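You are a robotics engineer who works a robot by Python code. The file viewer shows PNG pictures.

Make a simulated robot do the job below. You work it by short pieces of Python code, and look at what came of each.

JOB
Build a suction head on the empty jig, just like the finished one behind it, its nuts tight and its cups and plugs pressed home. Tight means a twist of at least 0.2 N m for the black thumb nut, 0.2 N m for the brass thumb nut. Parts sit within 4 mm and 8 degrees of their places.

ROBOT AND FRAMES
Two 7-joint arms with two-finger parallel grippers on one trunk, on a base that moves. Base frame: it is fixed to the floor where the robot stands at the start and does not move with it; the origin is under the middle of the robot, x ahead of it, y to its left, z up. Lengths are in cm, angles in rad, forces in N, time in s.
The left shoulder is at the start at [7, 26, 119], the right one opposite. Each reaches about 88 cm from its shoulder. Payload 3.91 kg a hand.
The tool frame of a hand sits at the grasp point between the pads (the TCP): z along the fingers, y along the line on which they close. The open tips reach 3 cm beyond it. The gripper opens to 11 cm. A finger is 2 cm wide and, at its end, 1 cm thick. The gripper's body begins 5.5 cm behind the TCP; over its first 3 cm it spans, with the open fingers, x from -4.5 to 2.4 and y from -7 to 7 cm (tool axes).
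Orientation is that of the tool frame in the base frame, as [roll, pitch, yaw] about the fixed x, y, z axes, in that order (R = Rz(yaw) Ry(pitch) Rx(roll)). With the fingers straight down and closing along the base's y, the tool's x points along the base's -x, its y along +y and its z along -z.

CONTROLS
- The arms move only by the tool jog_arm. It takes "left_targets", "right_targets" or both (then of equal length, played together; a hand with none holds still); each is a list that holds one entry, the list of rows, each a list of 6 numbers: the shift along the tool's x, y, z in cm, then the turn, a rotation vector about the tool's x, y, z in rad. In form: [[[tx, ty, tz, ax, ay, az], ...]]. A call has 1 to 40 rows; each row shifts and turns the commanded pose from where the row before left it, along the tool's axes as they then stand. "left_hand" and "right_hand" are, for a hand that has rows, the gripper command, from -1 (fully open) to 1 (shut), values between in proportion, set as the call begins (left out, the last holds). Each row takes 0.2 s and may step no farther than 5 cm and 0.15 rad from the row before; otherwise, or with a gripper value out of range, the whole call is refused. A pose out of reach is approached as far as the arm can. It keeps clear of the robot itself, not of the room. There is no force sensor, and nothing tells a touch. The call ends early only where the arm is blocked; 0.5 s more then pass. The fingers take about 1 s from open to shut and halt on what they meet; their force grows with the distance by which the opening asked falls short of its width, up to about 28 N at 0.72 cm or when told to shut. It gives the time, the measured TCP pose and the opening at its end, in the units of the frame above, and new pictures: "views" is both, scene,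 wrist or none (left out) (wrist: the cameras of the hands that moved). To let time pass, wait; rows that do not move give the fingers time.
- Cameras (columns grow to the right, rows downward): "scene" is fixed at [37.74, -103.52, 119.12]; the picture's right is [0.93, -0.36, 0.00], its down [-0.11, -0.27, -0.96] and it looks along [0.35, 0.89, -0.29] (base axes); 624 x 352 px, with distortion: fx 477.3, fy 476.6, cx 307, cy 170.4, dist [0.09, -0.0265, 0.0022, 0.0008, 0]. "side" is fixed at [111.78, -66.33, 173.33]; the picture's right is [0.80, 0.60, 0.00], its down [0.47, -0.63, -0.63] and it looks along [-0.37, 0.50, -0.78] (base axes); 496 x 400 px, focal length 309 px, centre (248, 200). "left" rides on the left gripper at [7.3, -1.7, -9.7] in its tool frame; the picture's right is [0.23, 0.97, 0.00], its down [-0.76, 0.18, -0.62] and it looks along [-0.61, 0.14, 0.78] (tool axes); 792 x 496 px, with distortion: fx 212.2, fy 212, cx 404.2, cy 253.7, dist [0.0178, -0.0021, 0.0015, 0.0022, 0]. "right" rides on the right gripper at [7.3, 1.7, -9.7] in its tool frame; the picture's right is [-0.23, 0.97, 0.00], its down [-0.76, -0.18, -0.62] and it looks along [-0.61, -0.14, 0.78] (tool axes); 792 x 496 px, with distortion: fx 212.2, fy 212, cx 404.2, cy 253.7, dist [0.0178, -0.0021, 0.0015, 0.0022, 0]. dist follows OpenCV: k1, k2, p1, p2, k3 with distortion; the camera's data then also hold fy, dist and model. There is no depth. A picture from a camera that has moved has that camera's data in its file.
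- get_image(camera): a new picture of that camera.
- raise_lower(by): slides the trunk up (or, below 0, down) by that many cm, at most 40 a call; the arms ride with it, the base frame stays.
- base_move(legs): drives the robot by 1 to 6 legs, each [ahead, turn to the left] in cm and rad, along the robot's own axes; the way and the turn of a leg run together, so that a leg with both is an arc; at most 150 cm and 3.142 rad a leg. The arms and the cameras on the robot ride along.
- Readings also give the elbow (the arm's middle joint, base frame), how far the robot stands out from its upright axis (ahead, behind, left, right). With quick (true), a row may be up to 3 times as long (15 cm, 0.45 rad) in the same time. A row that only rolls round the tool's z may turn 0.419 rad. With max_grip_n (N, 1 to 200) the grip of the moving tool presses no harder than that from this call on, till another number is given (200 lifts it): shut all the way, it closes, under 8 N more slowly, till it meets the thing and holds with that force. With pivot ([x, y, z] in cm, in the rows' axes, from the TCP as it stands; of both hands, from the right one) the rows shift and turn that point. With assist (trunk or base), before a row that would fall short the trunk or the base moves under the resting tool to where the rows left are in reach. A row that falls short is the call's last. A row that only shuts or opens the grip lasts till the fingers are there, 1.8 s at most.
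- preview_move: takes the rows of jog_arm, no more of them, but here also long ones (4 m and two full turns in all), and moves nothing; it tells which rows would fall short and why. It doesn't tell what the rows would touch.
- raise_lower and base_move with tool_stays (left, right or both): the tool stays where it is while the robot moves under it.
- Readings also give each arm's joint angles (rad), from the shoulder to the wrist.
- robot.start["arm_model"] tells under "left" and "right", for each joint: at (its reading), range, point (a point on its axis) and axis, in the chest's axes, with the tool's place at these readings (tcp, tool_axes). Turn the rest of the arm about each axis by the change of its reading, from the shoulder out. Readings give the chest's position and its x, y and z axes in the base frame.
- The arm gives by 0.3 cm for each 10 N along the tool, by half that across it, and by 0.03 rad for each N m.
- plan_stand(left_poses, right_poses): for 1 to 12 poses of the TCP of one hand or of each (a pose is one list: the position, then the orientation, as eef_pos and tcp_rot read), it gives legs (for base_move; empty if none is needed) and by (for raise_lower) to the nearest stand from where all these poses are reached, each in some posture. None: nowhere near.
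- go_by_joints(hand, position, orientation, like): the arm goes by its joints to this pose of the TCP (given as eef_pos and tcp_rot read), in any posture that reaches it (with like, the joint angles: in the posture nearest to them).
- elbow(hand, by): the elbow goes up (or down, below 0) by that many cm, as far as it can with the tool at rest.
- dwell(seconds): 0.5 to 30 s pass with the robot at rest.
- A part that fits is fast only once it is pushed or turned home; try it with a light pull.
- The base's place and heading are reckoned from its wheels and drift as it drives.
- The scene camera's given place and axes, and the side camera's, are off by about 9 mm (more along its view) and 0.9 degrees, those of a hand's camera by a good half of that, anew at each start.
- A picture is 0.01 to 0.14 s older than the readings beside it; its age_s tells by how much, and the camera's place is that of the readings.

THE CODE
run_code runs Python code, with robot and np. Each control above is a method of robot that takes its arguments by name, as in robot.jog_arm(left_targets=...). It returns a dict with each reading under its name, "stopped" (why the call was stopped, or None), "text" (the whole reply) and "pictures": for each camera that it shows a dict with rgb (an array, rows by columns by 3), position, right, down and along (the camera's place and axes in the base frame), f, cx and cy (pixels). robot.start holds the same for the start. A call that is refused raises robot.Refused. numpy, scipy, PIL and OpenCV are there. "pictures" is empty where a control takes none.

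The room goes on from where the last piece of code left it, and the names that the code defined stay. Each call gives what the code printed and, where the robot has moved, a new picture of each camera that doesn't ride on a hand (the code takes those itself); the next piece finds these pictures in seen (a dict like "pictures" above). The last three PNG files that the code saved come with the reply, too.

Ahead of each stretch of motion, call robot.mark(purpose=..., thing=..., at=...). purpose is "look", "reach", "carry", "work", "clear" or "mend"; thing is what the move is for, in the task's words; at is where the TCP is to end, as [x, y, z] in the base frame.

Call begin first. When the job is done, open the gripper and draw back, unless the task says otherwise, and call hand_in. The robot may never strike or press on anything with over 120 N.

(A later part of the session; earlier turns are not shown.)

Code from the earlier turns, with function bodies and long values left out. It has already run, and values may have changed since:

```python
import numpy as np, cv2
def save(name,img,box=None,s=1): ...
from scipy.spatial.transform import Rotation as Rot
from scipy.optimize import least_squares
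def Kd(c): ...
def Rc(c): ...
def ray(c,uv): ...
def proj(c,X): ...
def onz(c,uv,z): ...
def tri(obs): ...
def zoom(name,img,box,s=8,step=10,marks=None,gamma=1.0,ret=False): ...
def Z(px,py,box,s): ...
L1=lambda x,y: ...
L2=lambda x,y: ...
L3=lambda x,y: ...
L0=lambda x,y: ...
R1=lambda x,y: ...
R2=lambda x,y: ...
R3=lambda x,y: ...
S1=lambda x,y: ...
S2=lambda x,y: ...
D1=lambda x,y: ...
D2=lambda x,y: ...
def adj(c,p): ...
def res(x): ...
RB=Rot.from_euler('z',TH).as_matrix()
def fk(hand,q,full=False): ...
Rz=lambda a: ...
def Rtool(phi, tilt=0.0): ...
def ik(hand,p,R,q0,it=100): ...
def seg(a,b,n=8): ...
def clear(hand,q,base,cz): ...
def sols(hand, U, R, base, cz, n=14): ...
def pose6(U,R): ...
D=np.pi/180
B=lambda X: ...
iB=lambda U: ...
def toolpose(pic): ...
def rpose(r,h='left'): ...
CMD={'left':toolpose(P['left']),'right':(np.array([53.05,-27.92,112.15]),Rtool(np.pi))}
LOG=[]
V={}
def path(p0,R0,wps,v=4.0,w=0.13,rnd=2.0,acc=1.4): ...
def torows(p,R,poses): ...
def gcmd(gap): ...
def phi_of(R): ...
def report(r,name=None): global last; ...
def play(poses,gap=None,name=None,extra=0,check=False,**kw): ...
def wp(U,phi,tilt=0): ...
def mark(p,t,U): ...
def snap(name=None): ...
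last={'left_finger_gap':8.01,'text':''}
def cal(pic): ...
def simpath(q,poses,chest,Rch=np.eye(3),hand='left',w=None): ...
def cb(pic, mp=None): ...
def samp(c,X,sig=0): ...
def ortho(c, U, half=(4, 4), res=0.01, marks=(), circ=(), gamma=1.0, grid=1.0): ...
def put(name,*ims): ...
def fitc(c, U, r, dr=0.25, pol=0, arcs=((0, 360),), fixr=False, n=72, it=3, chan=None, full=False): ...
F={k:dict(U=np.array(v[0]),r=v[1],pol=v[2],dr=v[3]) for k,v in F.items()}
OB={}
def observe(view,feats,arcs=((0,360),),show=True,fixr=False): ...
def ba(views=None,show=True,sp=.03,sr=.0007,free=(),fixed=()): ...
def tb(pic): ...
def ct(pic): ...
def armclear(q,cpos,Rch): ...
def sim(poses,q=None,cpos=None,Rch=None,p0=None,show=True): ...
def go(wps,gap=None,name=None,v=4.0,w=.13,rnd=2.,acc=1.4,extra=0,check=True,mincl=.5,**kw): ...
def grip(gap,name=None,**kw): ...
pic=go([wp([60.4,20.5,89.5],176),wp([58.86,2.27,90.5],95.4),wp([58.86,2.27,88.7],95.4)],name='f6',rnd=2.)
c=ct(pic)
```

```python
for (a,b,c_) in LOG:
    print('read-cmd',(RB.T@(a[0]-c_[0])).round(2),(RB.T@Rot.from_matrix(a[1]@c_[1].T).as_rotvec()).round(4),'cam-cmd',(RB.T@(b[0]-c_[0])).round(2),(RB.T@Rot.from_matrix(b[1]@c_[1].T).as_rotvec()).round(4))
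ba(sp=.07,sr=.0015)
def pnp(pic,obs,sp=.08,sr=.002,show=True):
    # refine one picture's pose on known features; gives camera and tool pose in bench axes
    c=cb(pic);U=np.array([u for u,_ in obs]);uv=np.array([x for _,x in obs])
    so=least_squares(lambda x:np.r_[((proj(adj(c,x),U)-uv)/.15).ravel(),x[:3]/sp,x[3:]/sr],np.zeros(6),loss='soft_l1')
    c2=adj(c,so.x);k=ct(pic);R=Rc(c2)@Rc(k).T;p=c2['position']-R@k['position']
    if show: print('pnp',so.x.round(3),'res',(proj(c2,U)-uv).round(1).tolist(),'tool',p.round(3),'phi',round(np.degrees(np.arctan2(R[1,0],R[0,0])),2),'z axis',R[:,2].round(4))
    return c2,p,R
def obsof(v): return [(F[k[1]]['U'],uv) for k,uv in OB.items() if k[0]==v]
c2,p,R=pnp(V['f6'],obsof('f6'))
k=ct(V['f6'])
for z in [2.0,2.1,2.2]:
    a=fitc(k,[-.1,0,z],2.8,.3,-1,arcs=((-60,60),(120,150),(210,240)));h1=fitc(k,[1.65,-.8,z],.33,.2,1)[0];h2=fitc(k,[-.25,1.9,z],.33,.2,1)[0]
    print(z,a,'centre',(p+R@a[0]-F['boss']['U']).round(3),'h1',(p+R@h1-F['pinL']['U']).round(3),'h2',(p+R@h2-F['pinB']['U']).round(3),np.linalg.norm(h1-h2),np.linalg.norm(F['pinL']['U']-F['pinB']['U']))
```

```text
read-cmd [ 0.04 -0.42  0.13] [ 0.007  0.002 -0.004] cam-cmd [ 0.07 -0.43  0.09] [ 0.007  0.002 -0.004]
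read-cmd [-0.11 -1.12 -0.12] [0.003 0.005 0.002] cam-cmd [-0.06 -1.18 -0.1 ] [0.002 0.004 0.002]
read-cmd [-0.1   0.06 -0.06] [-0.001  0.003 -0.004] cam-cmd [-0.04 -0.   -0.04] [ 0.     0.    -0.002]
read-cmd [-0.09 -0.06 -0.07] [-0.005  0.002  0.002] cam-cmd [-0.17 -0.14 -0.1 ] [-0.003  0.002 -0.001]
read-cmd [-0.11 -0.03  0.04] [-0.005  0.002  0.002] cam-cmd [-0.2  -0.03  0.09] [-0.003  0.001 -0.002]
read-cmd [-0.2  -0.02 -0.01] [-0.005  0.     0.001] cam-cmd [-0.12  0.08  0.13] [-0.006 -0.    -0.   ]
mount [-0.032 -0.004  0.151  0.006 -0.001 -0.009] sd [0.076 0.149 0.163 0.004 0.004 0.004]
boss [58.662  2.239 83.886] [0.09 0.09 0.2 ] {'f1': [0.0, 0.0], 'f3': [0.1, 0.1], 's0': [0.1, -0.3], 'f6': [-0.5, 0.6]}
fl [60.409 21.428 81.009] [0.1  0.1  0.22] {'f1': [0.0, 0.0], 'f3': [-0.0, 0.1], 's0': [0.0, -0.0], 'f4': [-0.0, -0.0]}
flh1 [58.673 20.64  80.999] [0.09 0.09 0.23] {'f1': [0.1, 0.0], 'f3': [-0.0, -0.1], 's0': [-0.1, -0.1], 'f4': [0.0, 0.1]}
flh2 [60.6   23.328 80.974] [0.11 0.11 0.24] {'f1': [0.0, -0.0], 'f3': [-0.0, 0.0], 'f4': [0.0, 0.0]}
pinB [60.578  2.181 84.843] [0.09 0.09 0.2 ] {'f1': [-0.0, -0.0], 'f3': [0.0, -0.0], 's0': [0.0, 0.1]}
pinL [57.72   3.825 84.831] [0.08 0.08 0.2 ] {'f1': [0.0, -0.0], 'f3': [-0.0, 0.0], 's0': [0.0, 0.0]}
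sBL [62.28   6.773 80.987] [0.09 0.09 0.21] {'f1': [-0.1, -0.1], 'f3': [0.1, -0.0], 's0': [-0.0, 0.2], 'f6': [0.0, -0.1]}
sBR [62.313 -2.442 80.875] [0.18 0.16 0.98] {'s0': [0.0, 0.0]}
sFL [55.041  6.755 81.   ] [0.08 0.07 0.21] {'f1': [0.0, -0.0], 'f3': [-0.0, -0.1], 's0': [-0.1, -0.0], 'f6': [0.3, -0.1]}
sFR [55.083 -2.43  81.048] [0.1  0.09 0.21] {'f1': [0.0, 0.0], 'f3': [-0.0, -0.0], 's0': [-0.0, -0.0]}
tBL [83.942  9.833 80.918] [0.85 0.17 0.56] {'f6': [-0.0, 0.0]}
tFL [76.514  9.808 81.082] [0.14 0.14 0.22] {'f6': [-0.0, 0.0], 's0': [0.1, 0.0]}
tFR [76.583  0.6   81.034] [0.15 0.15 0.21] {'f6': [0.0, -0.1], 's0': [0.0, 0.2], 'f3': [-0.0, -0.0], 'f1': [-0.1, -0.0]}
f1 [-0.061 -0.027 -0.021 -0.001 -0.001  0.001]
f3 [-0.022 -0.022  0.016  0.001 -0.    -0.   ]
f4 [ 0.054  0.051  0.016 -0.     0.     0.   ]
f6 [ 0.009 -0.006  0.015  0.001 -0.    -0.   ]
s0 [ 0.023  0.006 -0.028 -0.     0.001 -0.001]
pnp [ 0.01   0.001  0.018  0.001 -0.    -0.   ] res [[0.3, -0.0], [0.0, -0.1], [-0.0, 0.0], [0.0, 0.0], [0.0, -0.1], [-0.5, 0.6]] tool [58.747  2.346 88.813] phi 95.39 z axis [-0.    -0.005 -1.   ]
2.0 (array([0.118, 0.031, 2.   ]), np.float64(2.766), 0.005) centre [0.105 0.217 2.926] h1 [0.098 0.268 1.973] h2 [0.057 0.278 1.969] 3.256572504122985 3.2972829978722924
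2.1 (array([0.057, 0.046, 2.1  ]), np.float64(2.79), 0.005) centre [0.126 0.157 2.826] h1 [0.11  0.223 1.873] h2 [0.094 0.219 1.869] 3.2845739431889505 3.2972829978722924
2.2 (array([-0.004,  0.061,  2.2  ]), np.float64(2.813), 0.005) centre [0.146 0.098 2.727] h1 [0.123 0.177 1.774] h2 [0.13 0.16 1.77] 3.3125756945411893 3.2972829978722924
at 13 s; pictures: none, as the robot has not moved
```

```python
del OB[('f6','boss')]
def cur(): return B(CMD['left'][0]),RB.T@CMD['left'][1]
def rel(d,dphi=0,base=None):
    U,R=cur() if base is None else base
    return (iB(U+np.array(d,float)),RB@Rz(dphi*D)@R)
pic=go([rel([-.11,-.19,-.35]),rel([-.11,-.19,-1.2])],name='f7',v=.4,acc=.5,rnd=.1)
observe('f7',['sFL','sBL','tFL','tBL','tFR'],show=False)
c2,p,R=pnp(pic,obsof('f7'));k=ct(pic);z=2.145
a=fitc(k,[0,0,z],2.8,.3,-1,arcs=((-60,60),(120,150),(210,240)));h1=fitc(k,[1.75,-.8,z],.33,.2,1)[0];h2=fitc(k,[-.15,1.9,z],.33,.2,1)[0]
print(a,'centre',(p+R@a[0]-F['boss']['U']).round(3),'h1',(p+R@h1-F['pinL']['U']).round(3),'h2',(p+R@h2-F['pinB']['U']).round(3))
save('l.png',pic,(320,120,500,310),s=6)
```

```text
sim ok clear toy,card,back,side [70.8 16.7 26.3 17.8] q [ 1.54  0.41 -2.17  1.51 -0.96  0.    1.57] elbow [ 54.  21. 128.] limit margin [1.41 0.82 0.39 0.99 0.5  2.   1.42] dq 0.02
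[f7] t=14.0 stop=None tcp=[58.71  2.07 87.56] phi=95.4 err=[-0.04 -0.01  0.06] rerr=[-0.005  0.002  0.001] read-err=[-0.06 -0.03  0.01] gap=5.54 q=[ 1.53  0.42 -2.17  1.52 -0.96  0.    1.58] elbow=[ 54.  21. 128.] cz=130.65
pnp [-0.026 -0.013 -0.037  0.     0.001  0.001] res [[0.0, -0.0], [-0.2, 0.0], [0.0, 0.1], [0.0, -0.0], [0.1, -0.0]] tool [58.685  2.1   87.584] phi 95.46 z axis [-0.001 -0.005 -1.   ]
(array([0.027, 0.055, 2.145]), np.float64(2.804), 0.006) centre [ 0.073 -0.117  1.552] h1 [ 0.05  -0.043  0.6  ] h2 [ 0.041 -0.053  0.594]
at 14 s; pictures: scene, side, l.png
```

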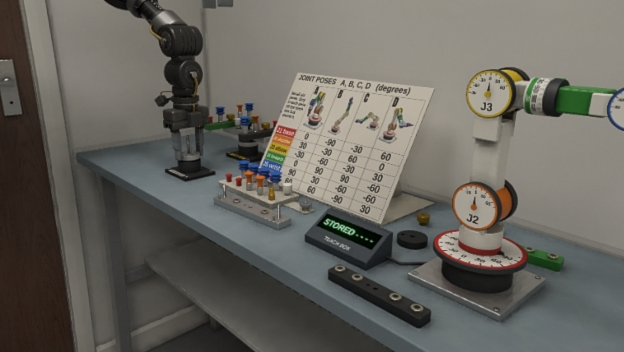

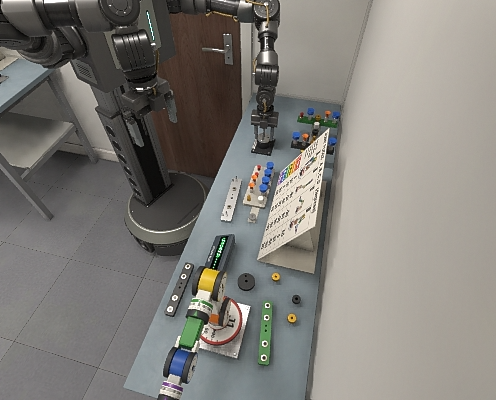

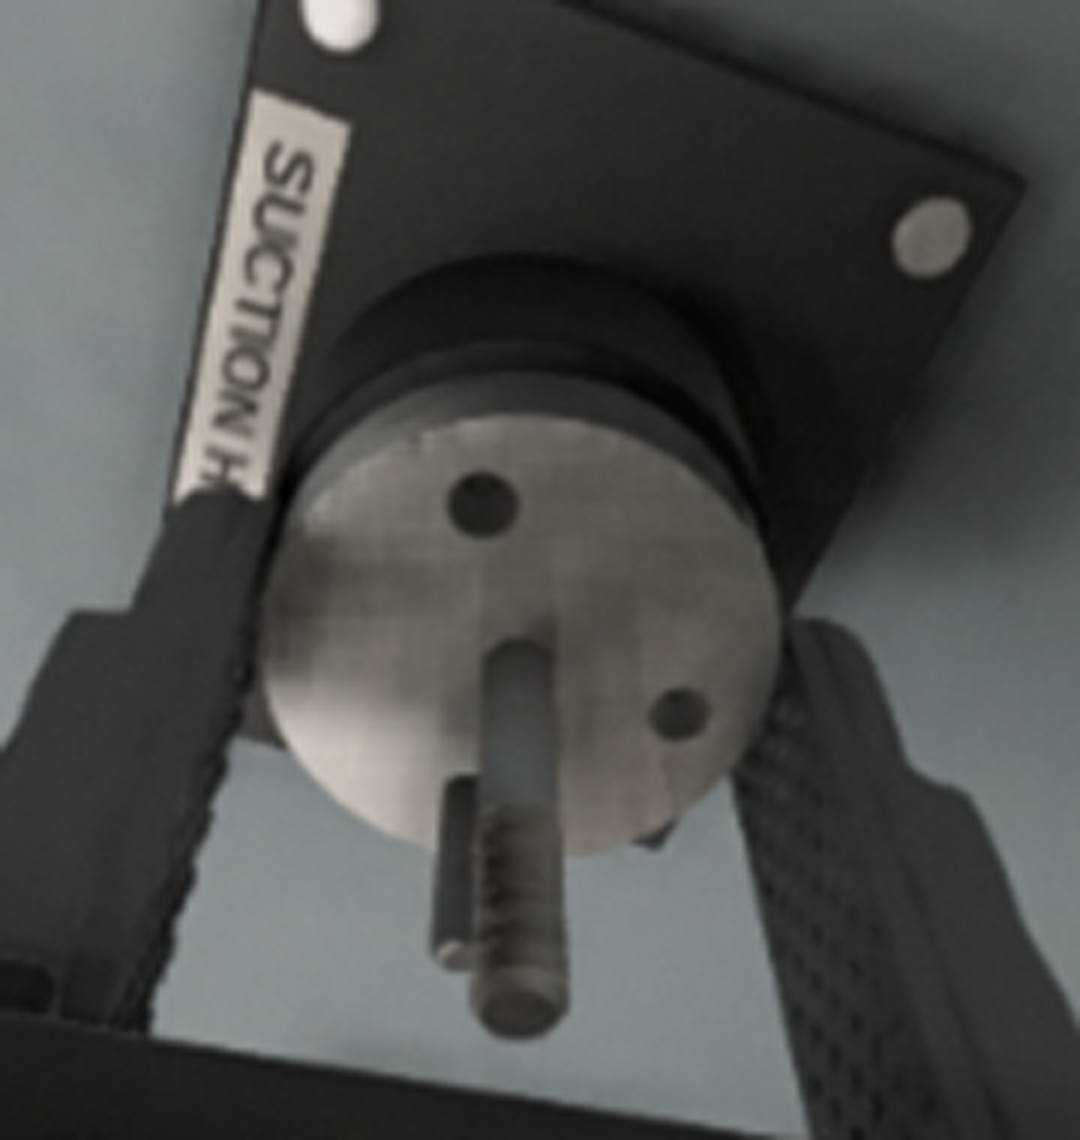

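```python
def jigview(name,feats=('sFL','sBL','tFL','tBL','tFR'),show=True):
    observe(name,feats,show=False)
    return pnp(V[name],obsof(name),show=show)
pic=go([rel([-.02,.02,-.85])],name='f8',v=.4,acc=.5,rnd=.1,extra=1)
c2,p,R=jigview('f8');k=ct(pic)
a=fitc(k,[0,0,z],2.8,.3,-1,arcs=((-60,60),(120,150),(210,240)));h1=fitc(k,[1.75,-.8,z],.33,.2,1)[0];h2=fitc(k,[-.15,1.9,z],.33,.2,1)[0]
print(a,'centre',(p+R@a[0]-F['boss']['U']).round(3),'h1',(p+R@h1-F['pinL']['U']).round(3),'h2',(p+R@h2-F['pinB']['U']).round(3))
save('l.png',pic,(320,120,500,310),s=6)
```

```text
sim ok clear toy,card,back,side [70.7 16.5 26.4 17.9] q [ 1.52  0.41 -2.17  1.49 -0.95 -0.    1.56] elbow [ 54.  20. 127.] limit margin [1.44 0.81 0.39 1.01 0.51 2.01 1.43] dq 0.01
[f8] t=14.9 stop=None tcp=[58.69  2.07 87.2 ] phi=95.4 err=[-0.04 -0.03  0.55] rerr=[-0.004  0.001  0.   ] read-err=[-0.1  -0.05 -0.08] gap=5.54 q=[ 1.52  0.42 -2.17  1.5  -0.95  0.    1.57] elbow=[ 54.  21. 127.] cz=130.7
pnp [ 0.005 -0.061  0.012 -0.001 -0.     0.   ] res [[0.0, -0.0], [-0.2, -0.0], [0.0, 0.1], [-0.1, -0.0], [0.3, 0.0]] tool [58.681  2.097 87.155] phi 95.4 z axis [-0.002 -0.005 -1.   ]
(array([0.028, 0.059, 2.145]), np.float64(2.801), 0.009) centre [ 0.072 -0.12   1.124] h1 [ 0.048 -0.048  0.172] h2 [ 0.035 -0.068  0.165]
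at 15 s; pictures: scene, side, l.png
```

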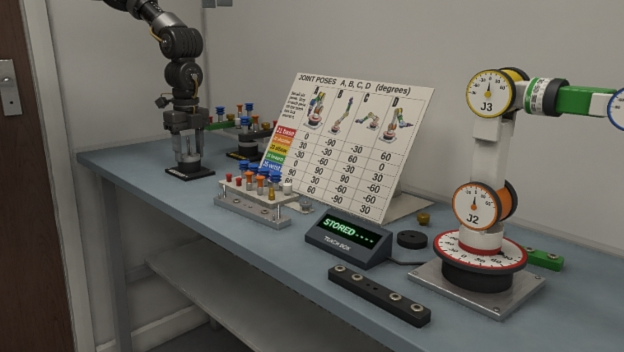

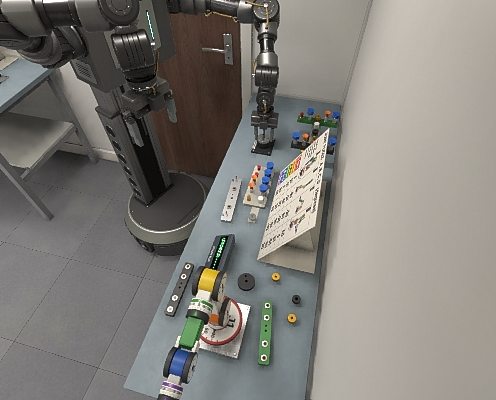

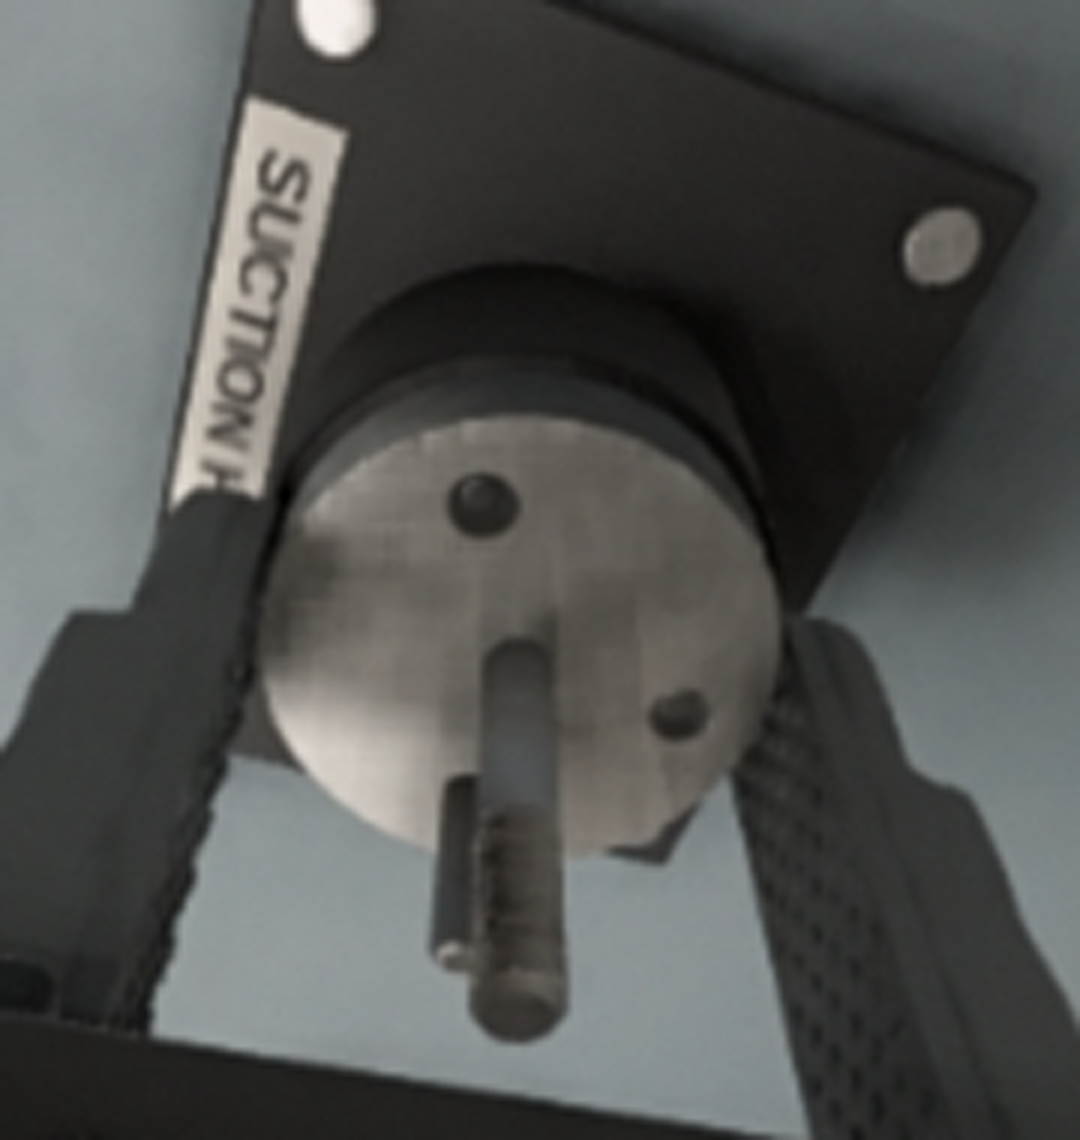

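```python
def seqsim(base,cz,seq,q):
    Rch=RB@Rz(base[2]);cpos=iB([base[0],base[1],cz])
    t,Rt=fk('left',q);prev=(Rch@t+cpos,Rch@Rt)
    for name,wps in seq:
        ps=path(*prev,wps,v=6,w=.25)
        print(name.ljust(8),end=' ');ok,mn,q=sim(ps,q,cpos,Rch,prev);prev=ps[-1]
def trip(name,U,ph,J,ph2,ph0):
    return [(name,[wp([58,-20,104],ph0+(ph-ph0)*.3),wp([min(U[0],66),max(U[1],-62),104],ph0+(ph-ph0)*.8),wp([U[0],U[1],98],ph),wp(U,ph)]),
            (' jig',[wp([U[0],U[1],98],ph),wp([min(U[0],66),max(U[1],-62),104],ph+(ph2-ph)*.2),wp([58,-20,104],ph+(ph2-ph)*.7),wp([J[0],J[1],98],ph2),wp(J,ph2)])]
seq=[('spacer',[wp([68.3,-63,100],-20),wp([68.3,-63,83.1],-20)]),(' jig',[wp([66,-60,100],0),wp([58.7,2.2,98],138),wp([58.7,2.2,88],138)]),
 ('beam',[wp([58.7,2.2,96],138),wp([56,-15,96],30),wp([54,-31.6,92],-86),wp([54,-31.6,83.1],-86)]),(' jig',[wp([54,-31.6,94],-80),wp([56,-15,96],0),wp([58.7,2.2,96],90),wp([58.7,2.2,89.3],90)])]
seq+=trip('nutK',[84.5,-65.4,84],150,[58.7,2.2,92],240,90)+trip('black',[48.5,-70.5,83.1],90,[58.7,-6.8,91],0,0)+trip('green',[77.5,-76.5,83.1],98,[58.7,11.2,91],0,0)+trip('nutB1',[77,-60,83.5],-90,[58.7,-6.8,93],60,0)
for base,cz in [((24,-54,-.4),130.7),((26,-58,-.45),130.7)]:
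    print(base)
    Rch=RB@Rz(base[2]);cpos=iB([base[0],base[1],cz])
    U=Rz(base[2]).T@(np.array([66,-60,122])-[base[0],base[1],cz]); 
    cp=np.array(last['chest position'])
    ps=path(*CMD['left'],[rel([0,0,8]),(cp+U,Rtool(-20*D-base[2]))])
    ok,mn,q=sim(ps)
    seqsim(base,cz,seq,q)
```

```text
(24, -54, -0.4)
sim ok clear toy,card,back,side [66.5 16.8 26.4 17.4] q [ 2.29  0.29 -1.87  2.12 -1.13  0.54  0.33] elbow [ 45.  19. 155.] limit margin [0.67 0.7  0.4  0.39 0.33 1.46 1.38] dq 0.07
spacer   sim ok clear toy,card,back,side [ 4.9  3.7  9.3 72.3] q [ 1.48  0.07 -2.29  1.66 -0.86 -0.15  0.04] elbow [ 75. -47. 125.] limit margin [0.69 0.48 0.28 0.38 0.35 1.49 2.66] dq 0.12
 jig     SIM FAIL clear toy,card,back,side [ 5.1  3.8  7.6 34.4] q [ 1.85  2.15 -2.23  1.81 -1.19 -0.25  0.89] elbow [ 37.   4. 124.] limit margin [1.04 0.39 0.17 0.   0.   1.71 1.76] dq 1.44
beam     SIM FAIL clear toy,card,back,side [33.2 12.4 19.6 34.4] q [ 0.67  1.01 -1.61  2.41 -1.33 -0.91 -1.38] elbow [ 65. -10. 113.] limit margin [1.12 0.39 0.37 0.   0.07 1.09 1.62] dq 0.92
 jig     SIM FAIL clear toy,card,back,side [33.2 12.8 18.5 34. ] q [-0.14  1.88 -1.37  1.9  -0.05 -0.02  0.46] elbow [ 57.   1. 139.] limit margin [0.91 0.49 0.9  0.   0.   1.11 1.71] dq 1.21
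nutK     SIM FAIL clear toy,card,back,side [44.4 15.2 26.5 34.8] q [-0.17  2.13 -1.    2.5  -0.34 -0.33  1.05] elbow [ 58.  -4. 148.] limit margin [0.99 0.44 1.2  0.01 1.13 1.68 1.95] dq 0.16
 jig     SIM FAIL clear toy,card,back,side [44.4 16.7 13.1 43.2] q [-1.02  2.41 -1.27  2.35  0.81 -0.13  3.  ] elbow [ 72. -16. 144.] limit margin [0.13 0.15 1.29 0.01 0.66 1.68 0.  ] dq 0.58
black    SIM FAIL clear toy,card,back,side [44.4 17.6 13.1 46.9] q [-1.02  2.41 -1.27  2.35  0.81 -0.13  3.  ] elbow [ 72. -16. 144.] limit margin [0.13 0.15 1.29 0.17 0.66 1.88 0.  ] dq 0
 jig     SIM FAIL clear toy,card,back,side [44.4 17.6 13.1 46.9] q [-1.02  2.41 -1.27  2.35  0.81 -0.13  3.  ] elbow [ 72. -16. 144.] limit margin [0.13 0.15 1.29 0.17 0.66 1.88 0.  ] dq 0
green    SIM FAIL clear toy,card,back,side [44.4 17.6 13.1 46.9] q [-1.02  2.41 -1.27  2.35  0.81 -0.13  3.  ] elbow [ 72. -16. 144.] limit margin [0.13 0.15 1.29 0.17 0.66 1.88 0.  ] dq 0
 jig     code9:19: RuntimeWarning: divide by zero encountered in scalar divide
  dq*=min(1,.3/np.abs(dq).max())
SIM FAIL clear toy,card,back,side [44.4 17.6 13.1 46.9] q [-1.02  2.41 -1.27  2.35  0.81 -0.13  3.  ] elbow [ 72. -16. 144.] limit margin [0.13 0.15 1.29 0.17 0.66 1.88 0.  ] dq 0
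nutB1    SIM FAIL clear toy,card,back,side [44.4 17.6 13.1 46.9] q [-1.02  2.41 -1.27  2.35  0.81 -0.13  3.  ] elbow [ 72. -16. 144.] limit margin [0.13 0.15 1.29 0.17 0.66 1.88 0.  ] dq 0
 jig     SIM FAIL clear toy,card,back,side [44.4 13.8 13.1 42.2] q [-1.15  2.27 -0.98  2.21  0.65 -0.25  0.14] elbow [ 72. -13. 138.] limit margin [0.   0.15 1.29 0.17 0.66 1.75 0.  ] dq 0.1
(26, -58, -0.45)
sim ok clear toy,card,back,side [69.8 16.8 26.4 15.2] q [ 2.33  0.44 -1.84  2.34 -1.13  0.54  0.46] elbow [ 45.  24. 155.] limit margin [0.64 0.82 0.4  0.18 0.32 1.47 1.38] dq 0.07
spacer   sim ok clear toy,card,back,side [ 4.9  3.7  5.2 77. ] q [ 1.44  0.23 -2.25  1.86 -0.91 -0.31  0.1 ] elbow [ 79. -48. 124.] limit margin [0.66 0.63 0.32 0.16 0.34 1.5  2.53] dq 0.14
 jig     SIM FAIL clear toy,card,back,side [ 5.1  3.8  4.6 36.7] q [ 1.82  2.28 -2.15  1.67 -1.2  -0.2   0.69] elbow [ 37.  -1. 123.] limit margin [1.15 0.26 0.33 0.01 0.03 1.7  1.94] dq 1.56
beam     SIM FAIL clear toy,card,back,side [33.2 12.4 19.9 36.7] q [ 0.51  1.24 -1.67  2.42 -0.85 -1.   -1.82] elbow [ 65.  -9. 117.] limit margin [1.17 0.25 0.45 0.   0.11 1.01 1.18] dq 0.83
 jig     SIM FAIL clear toy,card,back,side [33.2 12.8 19.1 34. ] q [ 0.63  1.93 -2.02  1.79 -0.2   0.07  0.28] elbow [ 53.  -2. 138.] limit margin [1.61 0.46 0.54 0.   0.44 1.01 1.26] dq 0.77
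nutK     SIM FAIL clear toy,card,back,side [12.8  2.6  0.3 34.8] q [ 1.23  0.34 -1.65  1.2  -1.27 -0.23  2.34] elbow [ 79. -44. 118.] limit margin [1.66 0.42 0.56 0.01 0.13 1.74 0.6 ] dq 1.79
 jig     SIM FAIL clear toy,card,back,side [ 9.2  3.3  0.3 38.3] q [ 1.1   2.1  -2.06  1.82 -0.65  0.04  2.74] elbow [ 44.  -0. 137.] limit margin [1.43 0.33 0.51 0.   0.   1.78 0.01] dq 1.75
black    SIM FAIL clear toy,card,back,side [ 2.3 16.4 18.7 38.6] q [ 1.46 -0.4  -2.38  1.93 -0.86 -0.35  2.7 ] elbow [ 66. -67. 125.] limit margin [0.95 0.   0.18 0.17 0.02 1.66 0.  ] dq 2.74
 jig     SIM FAIL clear toy,card,back,side [ 2.8 12.1 17.9 39.5] q [ 1.15  2.07 -2.08  2.09 -0.7  -0.21 -1.25] elbow [ 45.   0. 136.] limit margin [1.03 0.   0.2  0.02 0.5  1.67 0.08] dq 2.49
green    SIM FAIL clear toy,card,back,side [ 1.2  9.8  6.5 39.5] q [ 1.28  0.02 -1.87  1.07 -1.17 -0.11  1.66] elbow [ 75. -55. 119.] limit margin [1.44 0.42 0.52 0.02 0.02 1.74 1.08] dq 1.94
 jig     SIM FAIL clear toy,card,back,side [ 1.5 10.1  4.5 28.1] q [ 1.31  2.08 -2.17  1.42 -0.76  0.23 -1.71] elbow [ 44.   0. 133.] limit margin [1.17 0.28 0.4  0.   0.   1.75 0.81] dq 1.8
nutB1    SIM FAIL clear toy,card,back,side [ 8.9  0.8  3.9 29. ] q [ 1.27  0.48 -1.85  1.66 -1.17 -0.3  -1.53] elbow [ 80. -39. 119.] limit margin [1.41 0.34 0.42 0.01 0.03 1.7  1.29] dq 1.65
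 jig     SIM FAIL clear toy,card,back,side [ 7.8  0.8  4.  41.2] q [ 0.69  2.03 -1.86  2.13 -0.43 -0.16 -0.14] elbow [ 50.  -2. 141.] limit margin [0.84 0.39 0.13 0.   0.   1.71 1.49] dq 1.89
at 15 s; pictures: none, as the robot has not moved
```

```python
def seqsim2(pos,cz,seq,q):
    for name,h,wps in seq:
        Rch=RB@Rz(h*D);cpos=iB([pos[0],pos[1],cz])
        t,Rt=fk('left',q);prev=(Rch@t+cpos,Rch@Rt)
        ps=path(*prev,wps,v=6,w=.25)
        print(name.ljust(8),B(prev[0]).round(0),round(phi_of(prev[1])),end=' ');ok,mn,q=sim(ps,q,cpos,Rch,prev)
pos=(19,-47);h1,h2=-45,5
cp=np.array(last['chest position'])
ps=path(*CMD['left'],[rel([0,0,8]),(np.array([46,23.5,100.]),Rtool(25*D))])
ok,mn,q=sim(ps)
FA=[68.3,-63,100];JA=[62.8,-19.6,100]
def tripj(name,U,ph,J,ph2,nxt):
    return [(name,h1,[wp([U[0],U[1],96],ph),wp(U,ph)]),(' lift',h1,[wp([U[0],U[1],94],ph),wp(FA,ph)]),
            (' jig',h2,[wp([60,-10,99],(ph+50+ph2)/2),wp([J[0],J[1],97],ph2),wp(J,ph2)]),(' back',h2,[wp([J[0],J[1],97],ph2),wp([60,-10,99],(nxt+50+ph2)/2),wp(JA,nxt+50)])]
seq=tripj('spacer',[68.3,-63,83.1],-20,[58.7,2.2,88],138,0)[:3]+[('beam',h2,[wp([58.7,2.2,96],138),wp([56,-15,96],30),wp([54,-31.6,92],-86),wp([54,-31.6,83.1],-86)]),(' jig',h2,[wp([54,-31.6,94],-80),wp([56,-15,96],0),wp([58.7,2.2,96],90),wp([58.7,2.2,89.3],90)]),
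 ('washer',h2,[wp([58.7,2.2,96],90),wp([64,-38.4,92],120),wp([64,-38.4,84],120)]),(' jig',h2,[wp([64,-38.4,94],120),wp([58.7,2.2,96],150),wp([58.7,2.2,91],150),wp([58.7,2.2,97],150),wp(JA,190)])]
seq+=tripj('nutK',[84.5,-65.4,84],150,[58.7,2.2,92],210,90)+tripj('black',[48.5,-70.5,83.1],90,[58.7,-6.8,91],0,98)+tripj('green',[77.5,-76.5,83.1],98,[58.7,11.2,91],0,-90)+tripj('nutB1',[77,-60,83.5],-90,[58.7,-6.8,93],90,150)+tripj('nutB2',[84.2,-71.2,83.5],150,[58.7,11.2,93],210,90)
seq+=[('white',h2,[wp([65.2,-30.8,95],180),wp([65.2,-30.8,85],180)]),('cup',h2,[wp([65.2,-30.8,100],180),wp([51.5,-6.8,100],90),wp([51.5,-6.8,94],90)]),('cup',h2,[wp([51.5,-6.8,100],90),wp([66,11.2,100],90),wp([66,11.2,94],90)])]
seqsim2(pos,130.7,seq,q)
```

```text
sim ok clear toy,card,back,side [70.8 16.8 26.4 15. ] q [ 1.89  0.5  -2.26  2.04 -0.98  0.03  0.31] elbow [ 53.  24. 140.] limit margin [1.08 0.82 0.3  0.47 0.42 1.95 1.38] dq 0.07
spacer   [ 68. -63. 100.] -20 sim ok clear toy,card,back,side [ 4.9  3.7  7.9 73. ] q [ 1.51  0.42 -2.35  1.73 -0.78 -0.17  0.13] elbow [ 77. -49. 127.] limit margin [1.1  0.82 0.22 0.48 0.5  1.84 2.7 ] dq 0.1
 lift    [ 68. -63.  83.] -20 sim ok clear toy,card,back,side [ 4.9  3.9  7.9 73. ] q [ 1.89  0.5  -2.26  2.04 -0.98  0.03  0.31] elbow [ 77. -46. 140.] limit margin [1.08 0.83 0.22 0.47 0.49 1.84 2.69] dq 0.1
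 jig     [ 63. -20. 100.] 30 sim ok clear toy,card,back,side [47.9 12.7 20.6 26.9] q [ 1.65  0.98 -2.37  1.76 -0.84 -0.08  1.48] elbow [ 44.  12. 130.] limit margin [1.07 0.92 0.2  0.43 0.42 1.93 1.47] dq 0.1
beam     [59.  2. 88.] 138 sim ok clear toy,card,back,side [33.2 12.4 24.4 26.9] q [ 1.47  0.13 -2.35  1.96 -0.85 -0.37 -1.42] elbow [ 61. -15. 125.] limit margin [1.1  0.53 0.2  0.28 0.45 1.64 1.47] dq 0.09
 jig     [ 54. -32.  83.] -86 sim ok clear toy,card,back,side [33.2 12.8 24.4 27. ] q [ 1.7   0.98 -2.4   1.78 -0.85 -0.06  0.66] elbow [ 44.  12. 131.] limit margin [1.08 0.53 0.17 0.26 0.47 1.65 1.61] dq 0.09
washer   [59.  2. 89.] 90 sim ok clear toy,card,back,side [30.   4.1 21.  27.2] q [ 1.43  0.01 -2.15  1.54 -0.98 -0.12  1.97] elbow [ 61. -19. 124.] limit margin [1.1  0.42 0.17 0.49 0.4  1.88 0.94] dq 0.14
 jig     [ 64. -38.  84.] 120 SIM FAIL clear toy,card,back,side [30.   4.4 21.  26.5] q [ 1.64  0.64 -1.84  2.03 -1.34 -0.05  3.  ] elbow [ 54.   2. 132.] limit margin [1.15 0.42 0.3  0.47 0.12 1.89 0.  ] dq 0.23
nutK     [ 69. -62. 100.] 138 sim ok clear toy,card,back,side [ 5.5  3.5  2.  73. ] q [ 1.36  0.5  -1.97  1.07 -1.04  0.07  2.46] elbow [ 77. -46. 122.] limit margin [1.33 0.9  0.59 0.52 0.13 1.93 0.03] dq 0.25
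 lift    [ 84. -65.  84.] 150 SIM FAIL clear toy,card,back,side [ 6.3  3.9  2.  73. ] q [ 1.58  0.64 -1.81  1.82 -1.35 -0.05  3.  ] elbow [ 79. -42. 130.] limit margin [1.38 0.91 0.6  0.69 0.12 1.94 0.  ] dq 0.25
 jig     [ 67. -16.  98.] -160 SIM FAIL clear toy,card,back,side [51.  10.1 20.  25.6] q [ 1.33  1.11 -1.68  1.79 -1.28 -0.17  2.66] elbow [ 40.  14. 126.] limit margin [1.43 1.07 0.83 0.55 0.01 1.84 0.  ] dq 0.35
 back    [59.  2. 92.] -150 sim ok clear toy,card,back,side [47.7 13.3 23.  25.5] q [ 1.54  0.63 -1.68  2.01 -1.47 -0.08  2.17] elbow [ 54.   2. 129.] limit margin [1.43 1.03 0.89 0.46 0.   1.85 0.3 ] dq 0.11
black    [ 68. -63. 100.] 90 sim ok clear toy,card,back,side [ 3.  11.1  6.5 73. ] q [ 1.21  0.08 -1.88  1.74 -1.29 -0.41  2.44] elbow [ 67. -58. 116.] limit margin [1.43 0.49 0.68 0.43 0.   1.59 0.31] dq 0.15
 lift    [ 49. -70.  83.] 90 sim ok clear toy,card,back,side [ 2.8 10.3  6.3 73. ] q [ 1.56  0.63 -1.71  2.01 -1.45 -0.07  2.16] elbow [ 79. -43. 130.] limit margin [1.41 0.49 0.69 0.45 0.01 1.6  0.33] dq 0.14
 jig     [ 63. -20. 100.] 140 sim ok clear toy,card,back,side [48.2 12.1 22.8 28.6] q [ 1.44  0.94 -1.89  1.94 -1.2  -0.22 -0.68] elbow [ 45.  10. 126.] limit margin [1.39 1.04 0.68 0.45 0.02 1.78 0.88] dq 0.06
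 back    [59. -7. 91.] 0 sim ok clear toy,card,back,side [47.4 12.5 23.2 28.6] q [ 1.55  0.63 -1.7   2.01 -1.45 -0.07  2.31] elbow [ 54.   2. 130.] limit margin [1.39 1.03 0.68 0.45 0.02 1.8  0.69] dq 0.06
green    [ 68. -63. 100.] 98 sim ok clear toy,card,back,side [ 1.  10.1  6.4 73. ] q [ 1.31  0.18 -1.91  0.79 -1.11  0.08  1.6 ] elbow [ 71. -56. 120.] limit margin [1.42 0.58 0.65 0.54 0.02 1.93 0.72] dq 0.32
 lift    [ 77. -76.  83.] 98 sim ok clear toy,card,back,side [ 1.  10.   6.3 73. ] q [ 1.55  0.63 -1.69  2.01 -1.46 -0.07  2.3 ] elbow [ 79. -43. 130.] limit margin [1.42 0.6  0.66 0.51 0.01 1.93 0.7 ] dq 0.32
 jig     [ 63. -20. 100.] 148 sim ok clear toy,card,back,side [47.9 13.4 23.1 24.3] q [ 1.47  1.17 -1.93  1.54 -1.12 -0.03 -1.28] elbow [ 38.  15. 128.] limit margin [1.37 1.04 0.64 0.45 0.01 1.91 0.74] dq 0.1
 back    [59. 11. 91.] 0 sim ok clear toy,card,back,side [47.6 11.4 19.  24.4] q [ 1.62  0.62 -1.81  2.02 -1.36 -0.05 -0.96] elbow [ 55.   2. 132.] limit margin [1.34 1.02 0.64 0.45 0.1  1.92 1.72] dq 0.13
nutB1    [ 68. -63. 100.] -90 sim ok clear toy,card,back,side [ 3.   0.8  5.5 73. ] q [ 1.33  0.67 -1.94  1.54 -1.05 -0.17 -1.5 ] elbow [ 79. -40. 122.] limit margin [1.35 1.03 0.63 0.51 0.11 1.83 1.51] dq 0.11
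 lift    [ 77. -60.  84.] -90 sim ok clear toy,card,back,side [ 2.3  0.9  5.6 73. ] q [ 1.62  0.62 -1.81  2.01 -1.36 -0.05 -0.97] elbow [ 79. -43. 132.] limit margin [1.35 1.02 0.63 0.5  0.1  1.84 1.52] dq 0.11
 jig     [ 63. -20. 100.] -40 sim ok clear toy,card,back,side [47.9 11.3 18.9 28.5] q [ 1.43  0.96 -1.8   1.98 -1.28 -0.21  0.91] elbow [ 45.  11. 127.] limit margin [1.35 1.03 0.76 0.45 0.09 1.8  2.05] dq 0.06
 back    [59. -7. 93.] 90 SIM FAIL clear toy,card,back,side [49.7 14.2 23.7 28.5] q [ 1.53  0.69 -1.68  2.03 -1.46 -0.08  2.95] elbow [ 53.   4. 129.] limit margin [1.43 1.09 0.77 0.46 0.   1.82 0.05] dq 0.06
nutB2    [ 69. -61. 100.] 137 sim ok clear toy,card,back,side [ 6.2  6.4  2.3 73. ] q [ 1.3   0.3  -1.87  0.72 -1.12  0.1   2.32] elbow [ 73. -53. 120.] limit margin [1.44 0.7  0.69 0.52 0.01 1.9  0.08] dq 0.29
 lift    [ 84. -71.  84.] 150 SIM FAIL clear toy,card,back,side [ 4.7  7.3  2.3 73. ] q [ 1.49  0.61 -1.66  1.75 -1.45 -0.09  2.97] elbow [ 79. -43. 128.] limit margin [1.47 0.72 0.7  0.72 0.01 1.92 0.03] dq 0.34
 jig     [ 68. -17.  98.] -160 SIM FAIL clear toy,card,back,side [49.8  9.2 18.7 24.3] q [ 1.38  1.2  -1.71  1.56 -1.25 -0.06  2.36] elbow [ 37.  15. 127.] limit margin [1.48 1.04 0.86 0.56 0.01 1.9  0.  ] dq 0.39
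 back    [59. 11. 93.] -150 sim ok clear toy,card,back,side [47.7 13.3 23.  24.3] q [ 1.54  0.63 -1.68  2.01 -1.47 -0.08  2.17] elbow [ 54.   2. 129.] limit margin [1.43 1.03 0.86 0.46 0.   1.9  0.46] dq 0.13
white    [ 63. -20. 100.] 140 sim ok clear toy,card,back,side [36.4  4.9 19.2 38. ] q [ 1.26  0.29 -1.77  1.57 -1.28 -0.3   2.76] elbow [ 58. -10. 119.] limit margin [1.43 0.69 0.8  0.51 0.   1.7  0.1 ] dq 0.09
cup      [ 65. -31.  85.] -180 sim ok clear toy,card,back,side [36.4  5.4 19.2 26.1] q [ 1.41  1.08 -1.8   2.24 -1.32 -0.29  1.05] elbow [ 41.  13. 127.] limit margin [1.4  0.69 0.77 0.17 0.   1.71 0.04] dq 0.13
cup      [51. -7. 94.] 90 sim ok clear toy,card,back,side [62.6 20.8 19.3 25. ] q [ 1.48  1.   -1.81  1.27 -1.25  0.04  0.19] elbow [ 44.  12. 128.] limit margin [1.37 1.41 0.76 0.21 0.03 1.74 1.89] dq 0.26
at 15 s; pictures: none, as the robot has not moved
```

```python
mark('clear','flange',[58.7,2.1,95])
pic=play([rel([0,0,.25]),rel([0,0,.45])],gap=7.2,name='f9')
c2,p,R=jigview('f9')
print(fitc(c2,[58.7,2.15,85.0],2.8,.3,-1))
pic=go([rel([0,0,7.9])],name='f10',v=3)
c2,p,R=jigview('f10',('sFL','sBL','tFL','tBL','tFR','sFR'))
print(fitc(c2,[58.7,2.15,85.0],2.8,.3,-1))
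save('l.png',pic,(300,60,560,280),s=5)
```

```text
[f9] t=15.8 stop=None tcp=[58.52  2.11 87.13] phi=95.4 err=[-0.21  0.01  0.03] rerr=[-0.007  0.002 -0.   ] read-err=[ 0.06 -0.08  0.07] gap=7.23 q=[ 1.52  0.42 -2.16  1.51 -0.95 -0.    1.57] elbow=[ 54.  21. 127.] cz=130.61
pnp [ 0.076  0.013 -0.032 -0.     0.001  0.   ] res [[0.0, -0.0], [-0.2, -0.0], [0.1, 0.1], [-0.1, -0.0], [0.2, -0.0]] tool [58.598  2.142 87.168] phi 95.4 z axis [-0.001 -0.007 -1.   ]
(array([58.719,  2.119, 85.   ]), np.float64(2.807), 0.009)
sim ok clear toy,card,back,side [70.8 16.9 26.4 17.3] q [ 1.68  0.46 -2.12  1.64 -1.06  0.06  1.64] elbow [ 54.  22. 133.] limit margin [1.29 0.82 0.4  0.88 0.4  1.94 1.37] dq 0.05
[f10] t=17.1 stop=None tcp=[58.54  2.01 95.16] phi=95.4 err=[-0.19 -0.09  0.16] rerr=[-0.007  0.002  0.001] read-err=[0.09 0.01 0.02] gap=7.23 q=[ 1.67  0.47 -2.11  1.65 -1.07  0.06  1.64] elbow=[ 54.  22. 133.] cz=130.62
pnp [ 0.066 -0.041 -0.023  0.     0.003  0.001] res [[-0.1, -0.1], [0.0, -0.0], [-0.2, -0.0], [0.0, 0.2], [0.1, -0.1], [0.3, 0.0]] tool [58.621  2.09  95.148] phi 95.47 z axis [ 0.001 -0.006 -1.   ]
(array([58.724,  2.126, 85.   ]), np.float64(2.804), 0.008)
at 17 s; pictures: scene, side, l.png
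```

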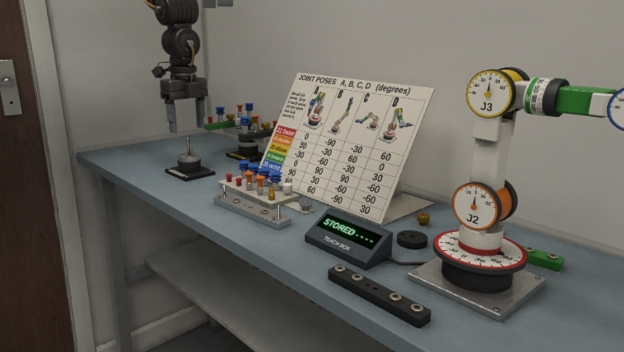

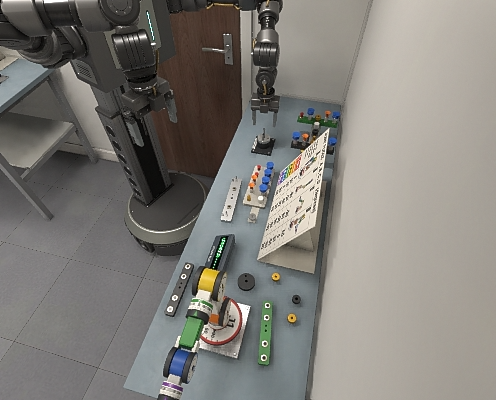

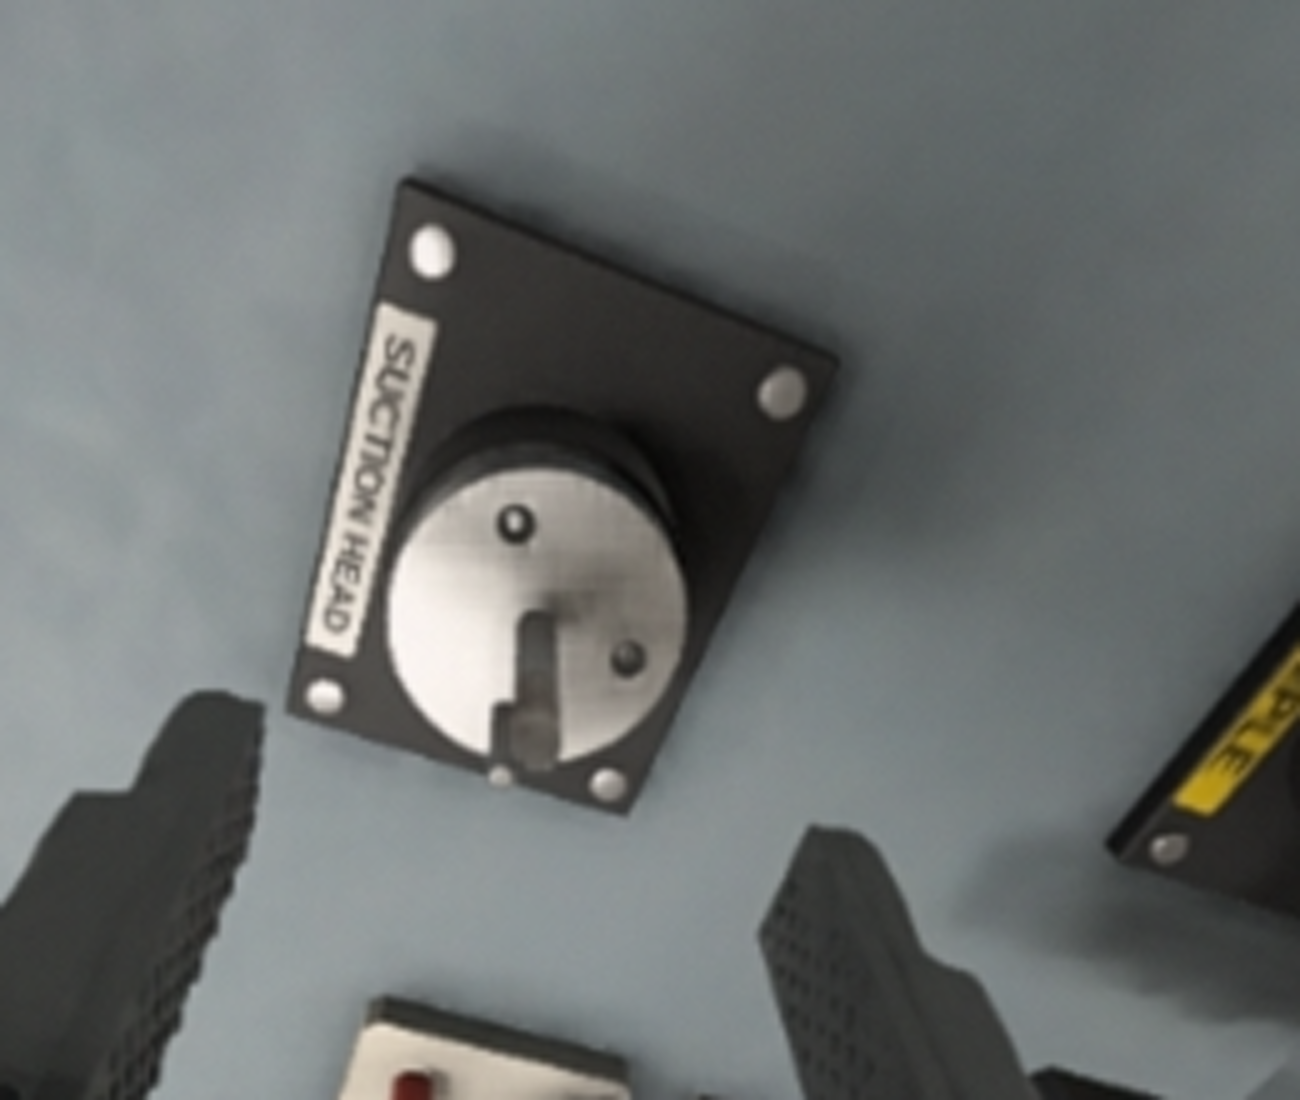

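```python
mark('reach','spacer disc',[68.3,-63,83.1])
ps=path(*CMD['left'],[(np.array([46,23.5,100.]),Rtool(25*D))])
sim(ps)
rows=torows(*CMD['left'],ps);n=len(rows)
s_=(1-np.cos(np.pi*np.arange(n+1)/n))/2
rr=[[float(14*d),0.,0.,0.,0.,0.] for d in np.diff(s_)]
print(robot.preview_move(left_targets=[rows],right_targets=[rr])['text'])
r=robot.jog_arm(left_targets=[rows],right_targets=[rr],left_hand=gcmd(8.0));CMD['left']=ps[-1];r['pictures']={}
pic=report(r,'t1');print(r['text'])
save('l.png',pic,s=2)
```

```text
sim ok clear toy,card,back,side [71.  19.3 26.6 14.8] q [ 1.88  0.51 -2.24  2.04 -0.99  0.02  0.31] elbow [ 53.  25. 139.] limit margin [1.08 0.86 0.32 0.47 0.4  1.95 1.39] dq 0.03
right hand would fall short: row 12, 13, 14 (row 12: joint 5, 7 at its end (1 is at the shoulder); short by 0.4 cm and 0.0 rad; the last pose is in reach with the trunk moved by -5.0 cm; with assist the robot looks for a place from which the rows are in reach)
[t1] t=20.2 stop=None tcp=[52.37  4.74 99.43] phi=16.4 err=[ 0.95 -0.23 -0.57] rerr=[-0.004  0.003  0.225] read-err=[-0.02 -0.07 -0.01] gap=8.0 q=[ 1.83  0.52 -2.18  2.   -1.04  0.02  0.49] elbow=[ 53.  25. 138.] cz=130.7
time_s: 20.2
left_eef_pos: [46.98, 23.56, 99.42]
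left_tcp_rot: [3.139, 0.003, 0.66]
left_finger_gap: 8.0
left_joint angles: [1.833, 0.525, -2.183, 1.997, -1.04, 0.017, 0.494]
left_elbow: [40.25, 42.96, 137.95]
right_eef_pos: [40.8, -27.87, 124.14]
right_tcp_rot: [-3.141, -0.001, -3.14]
right_finger_gap: 11.01
right_joint angles: [2.309, 0.754, -1.822, 2.227, -1.461, 0.581, 3.007]
right_elbow: [29.43, -49.75, 150.28]
right hand out of reach, approached as far as the arm can: row 12 (row 12: joint 5, 7 at its end (1 is at the shoulder); short by 0.4 cm and 0.0 rad)
left joints allow a turn about the tool's z of: [3.491, -2.443]
right joints allow a turn about the tool's z of: [0.0, -5.934]
trunk travel left (down, up): [-81.7, 12.3]
robot x, y, heading: [0.03, -0.06, -0.002]
stands out: [54.1, 28.4, 50.6, 56.9]
chest position: [0.02, -0.01, 130.7]
chest axes: [[1.0, 0.0015, 0.0], [-0.0015, 1.0, -0.0005], [0.0, 0.0005, 1.0]]
at 20 s; pictures: scene, side, l.png
```

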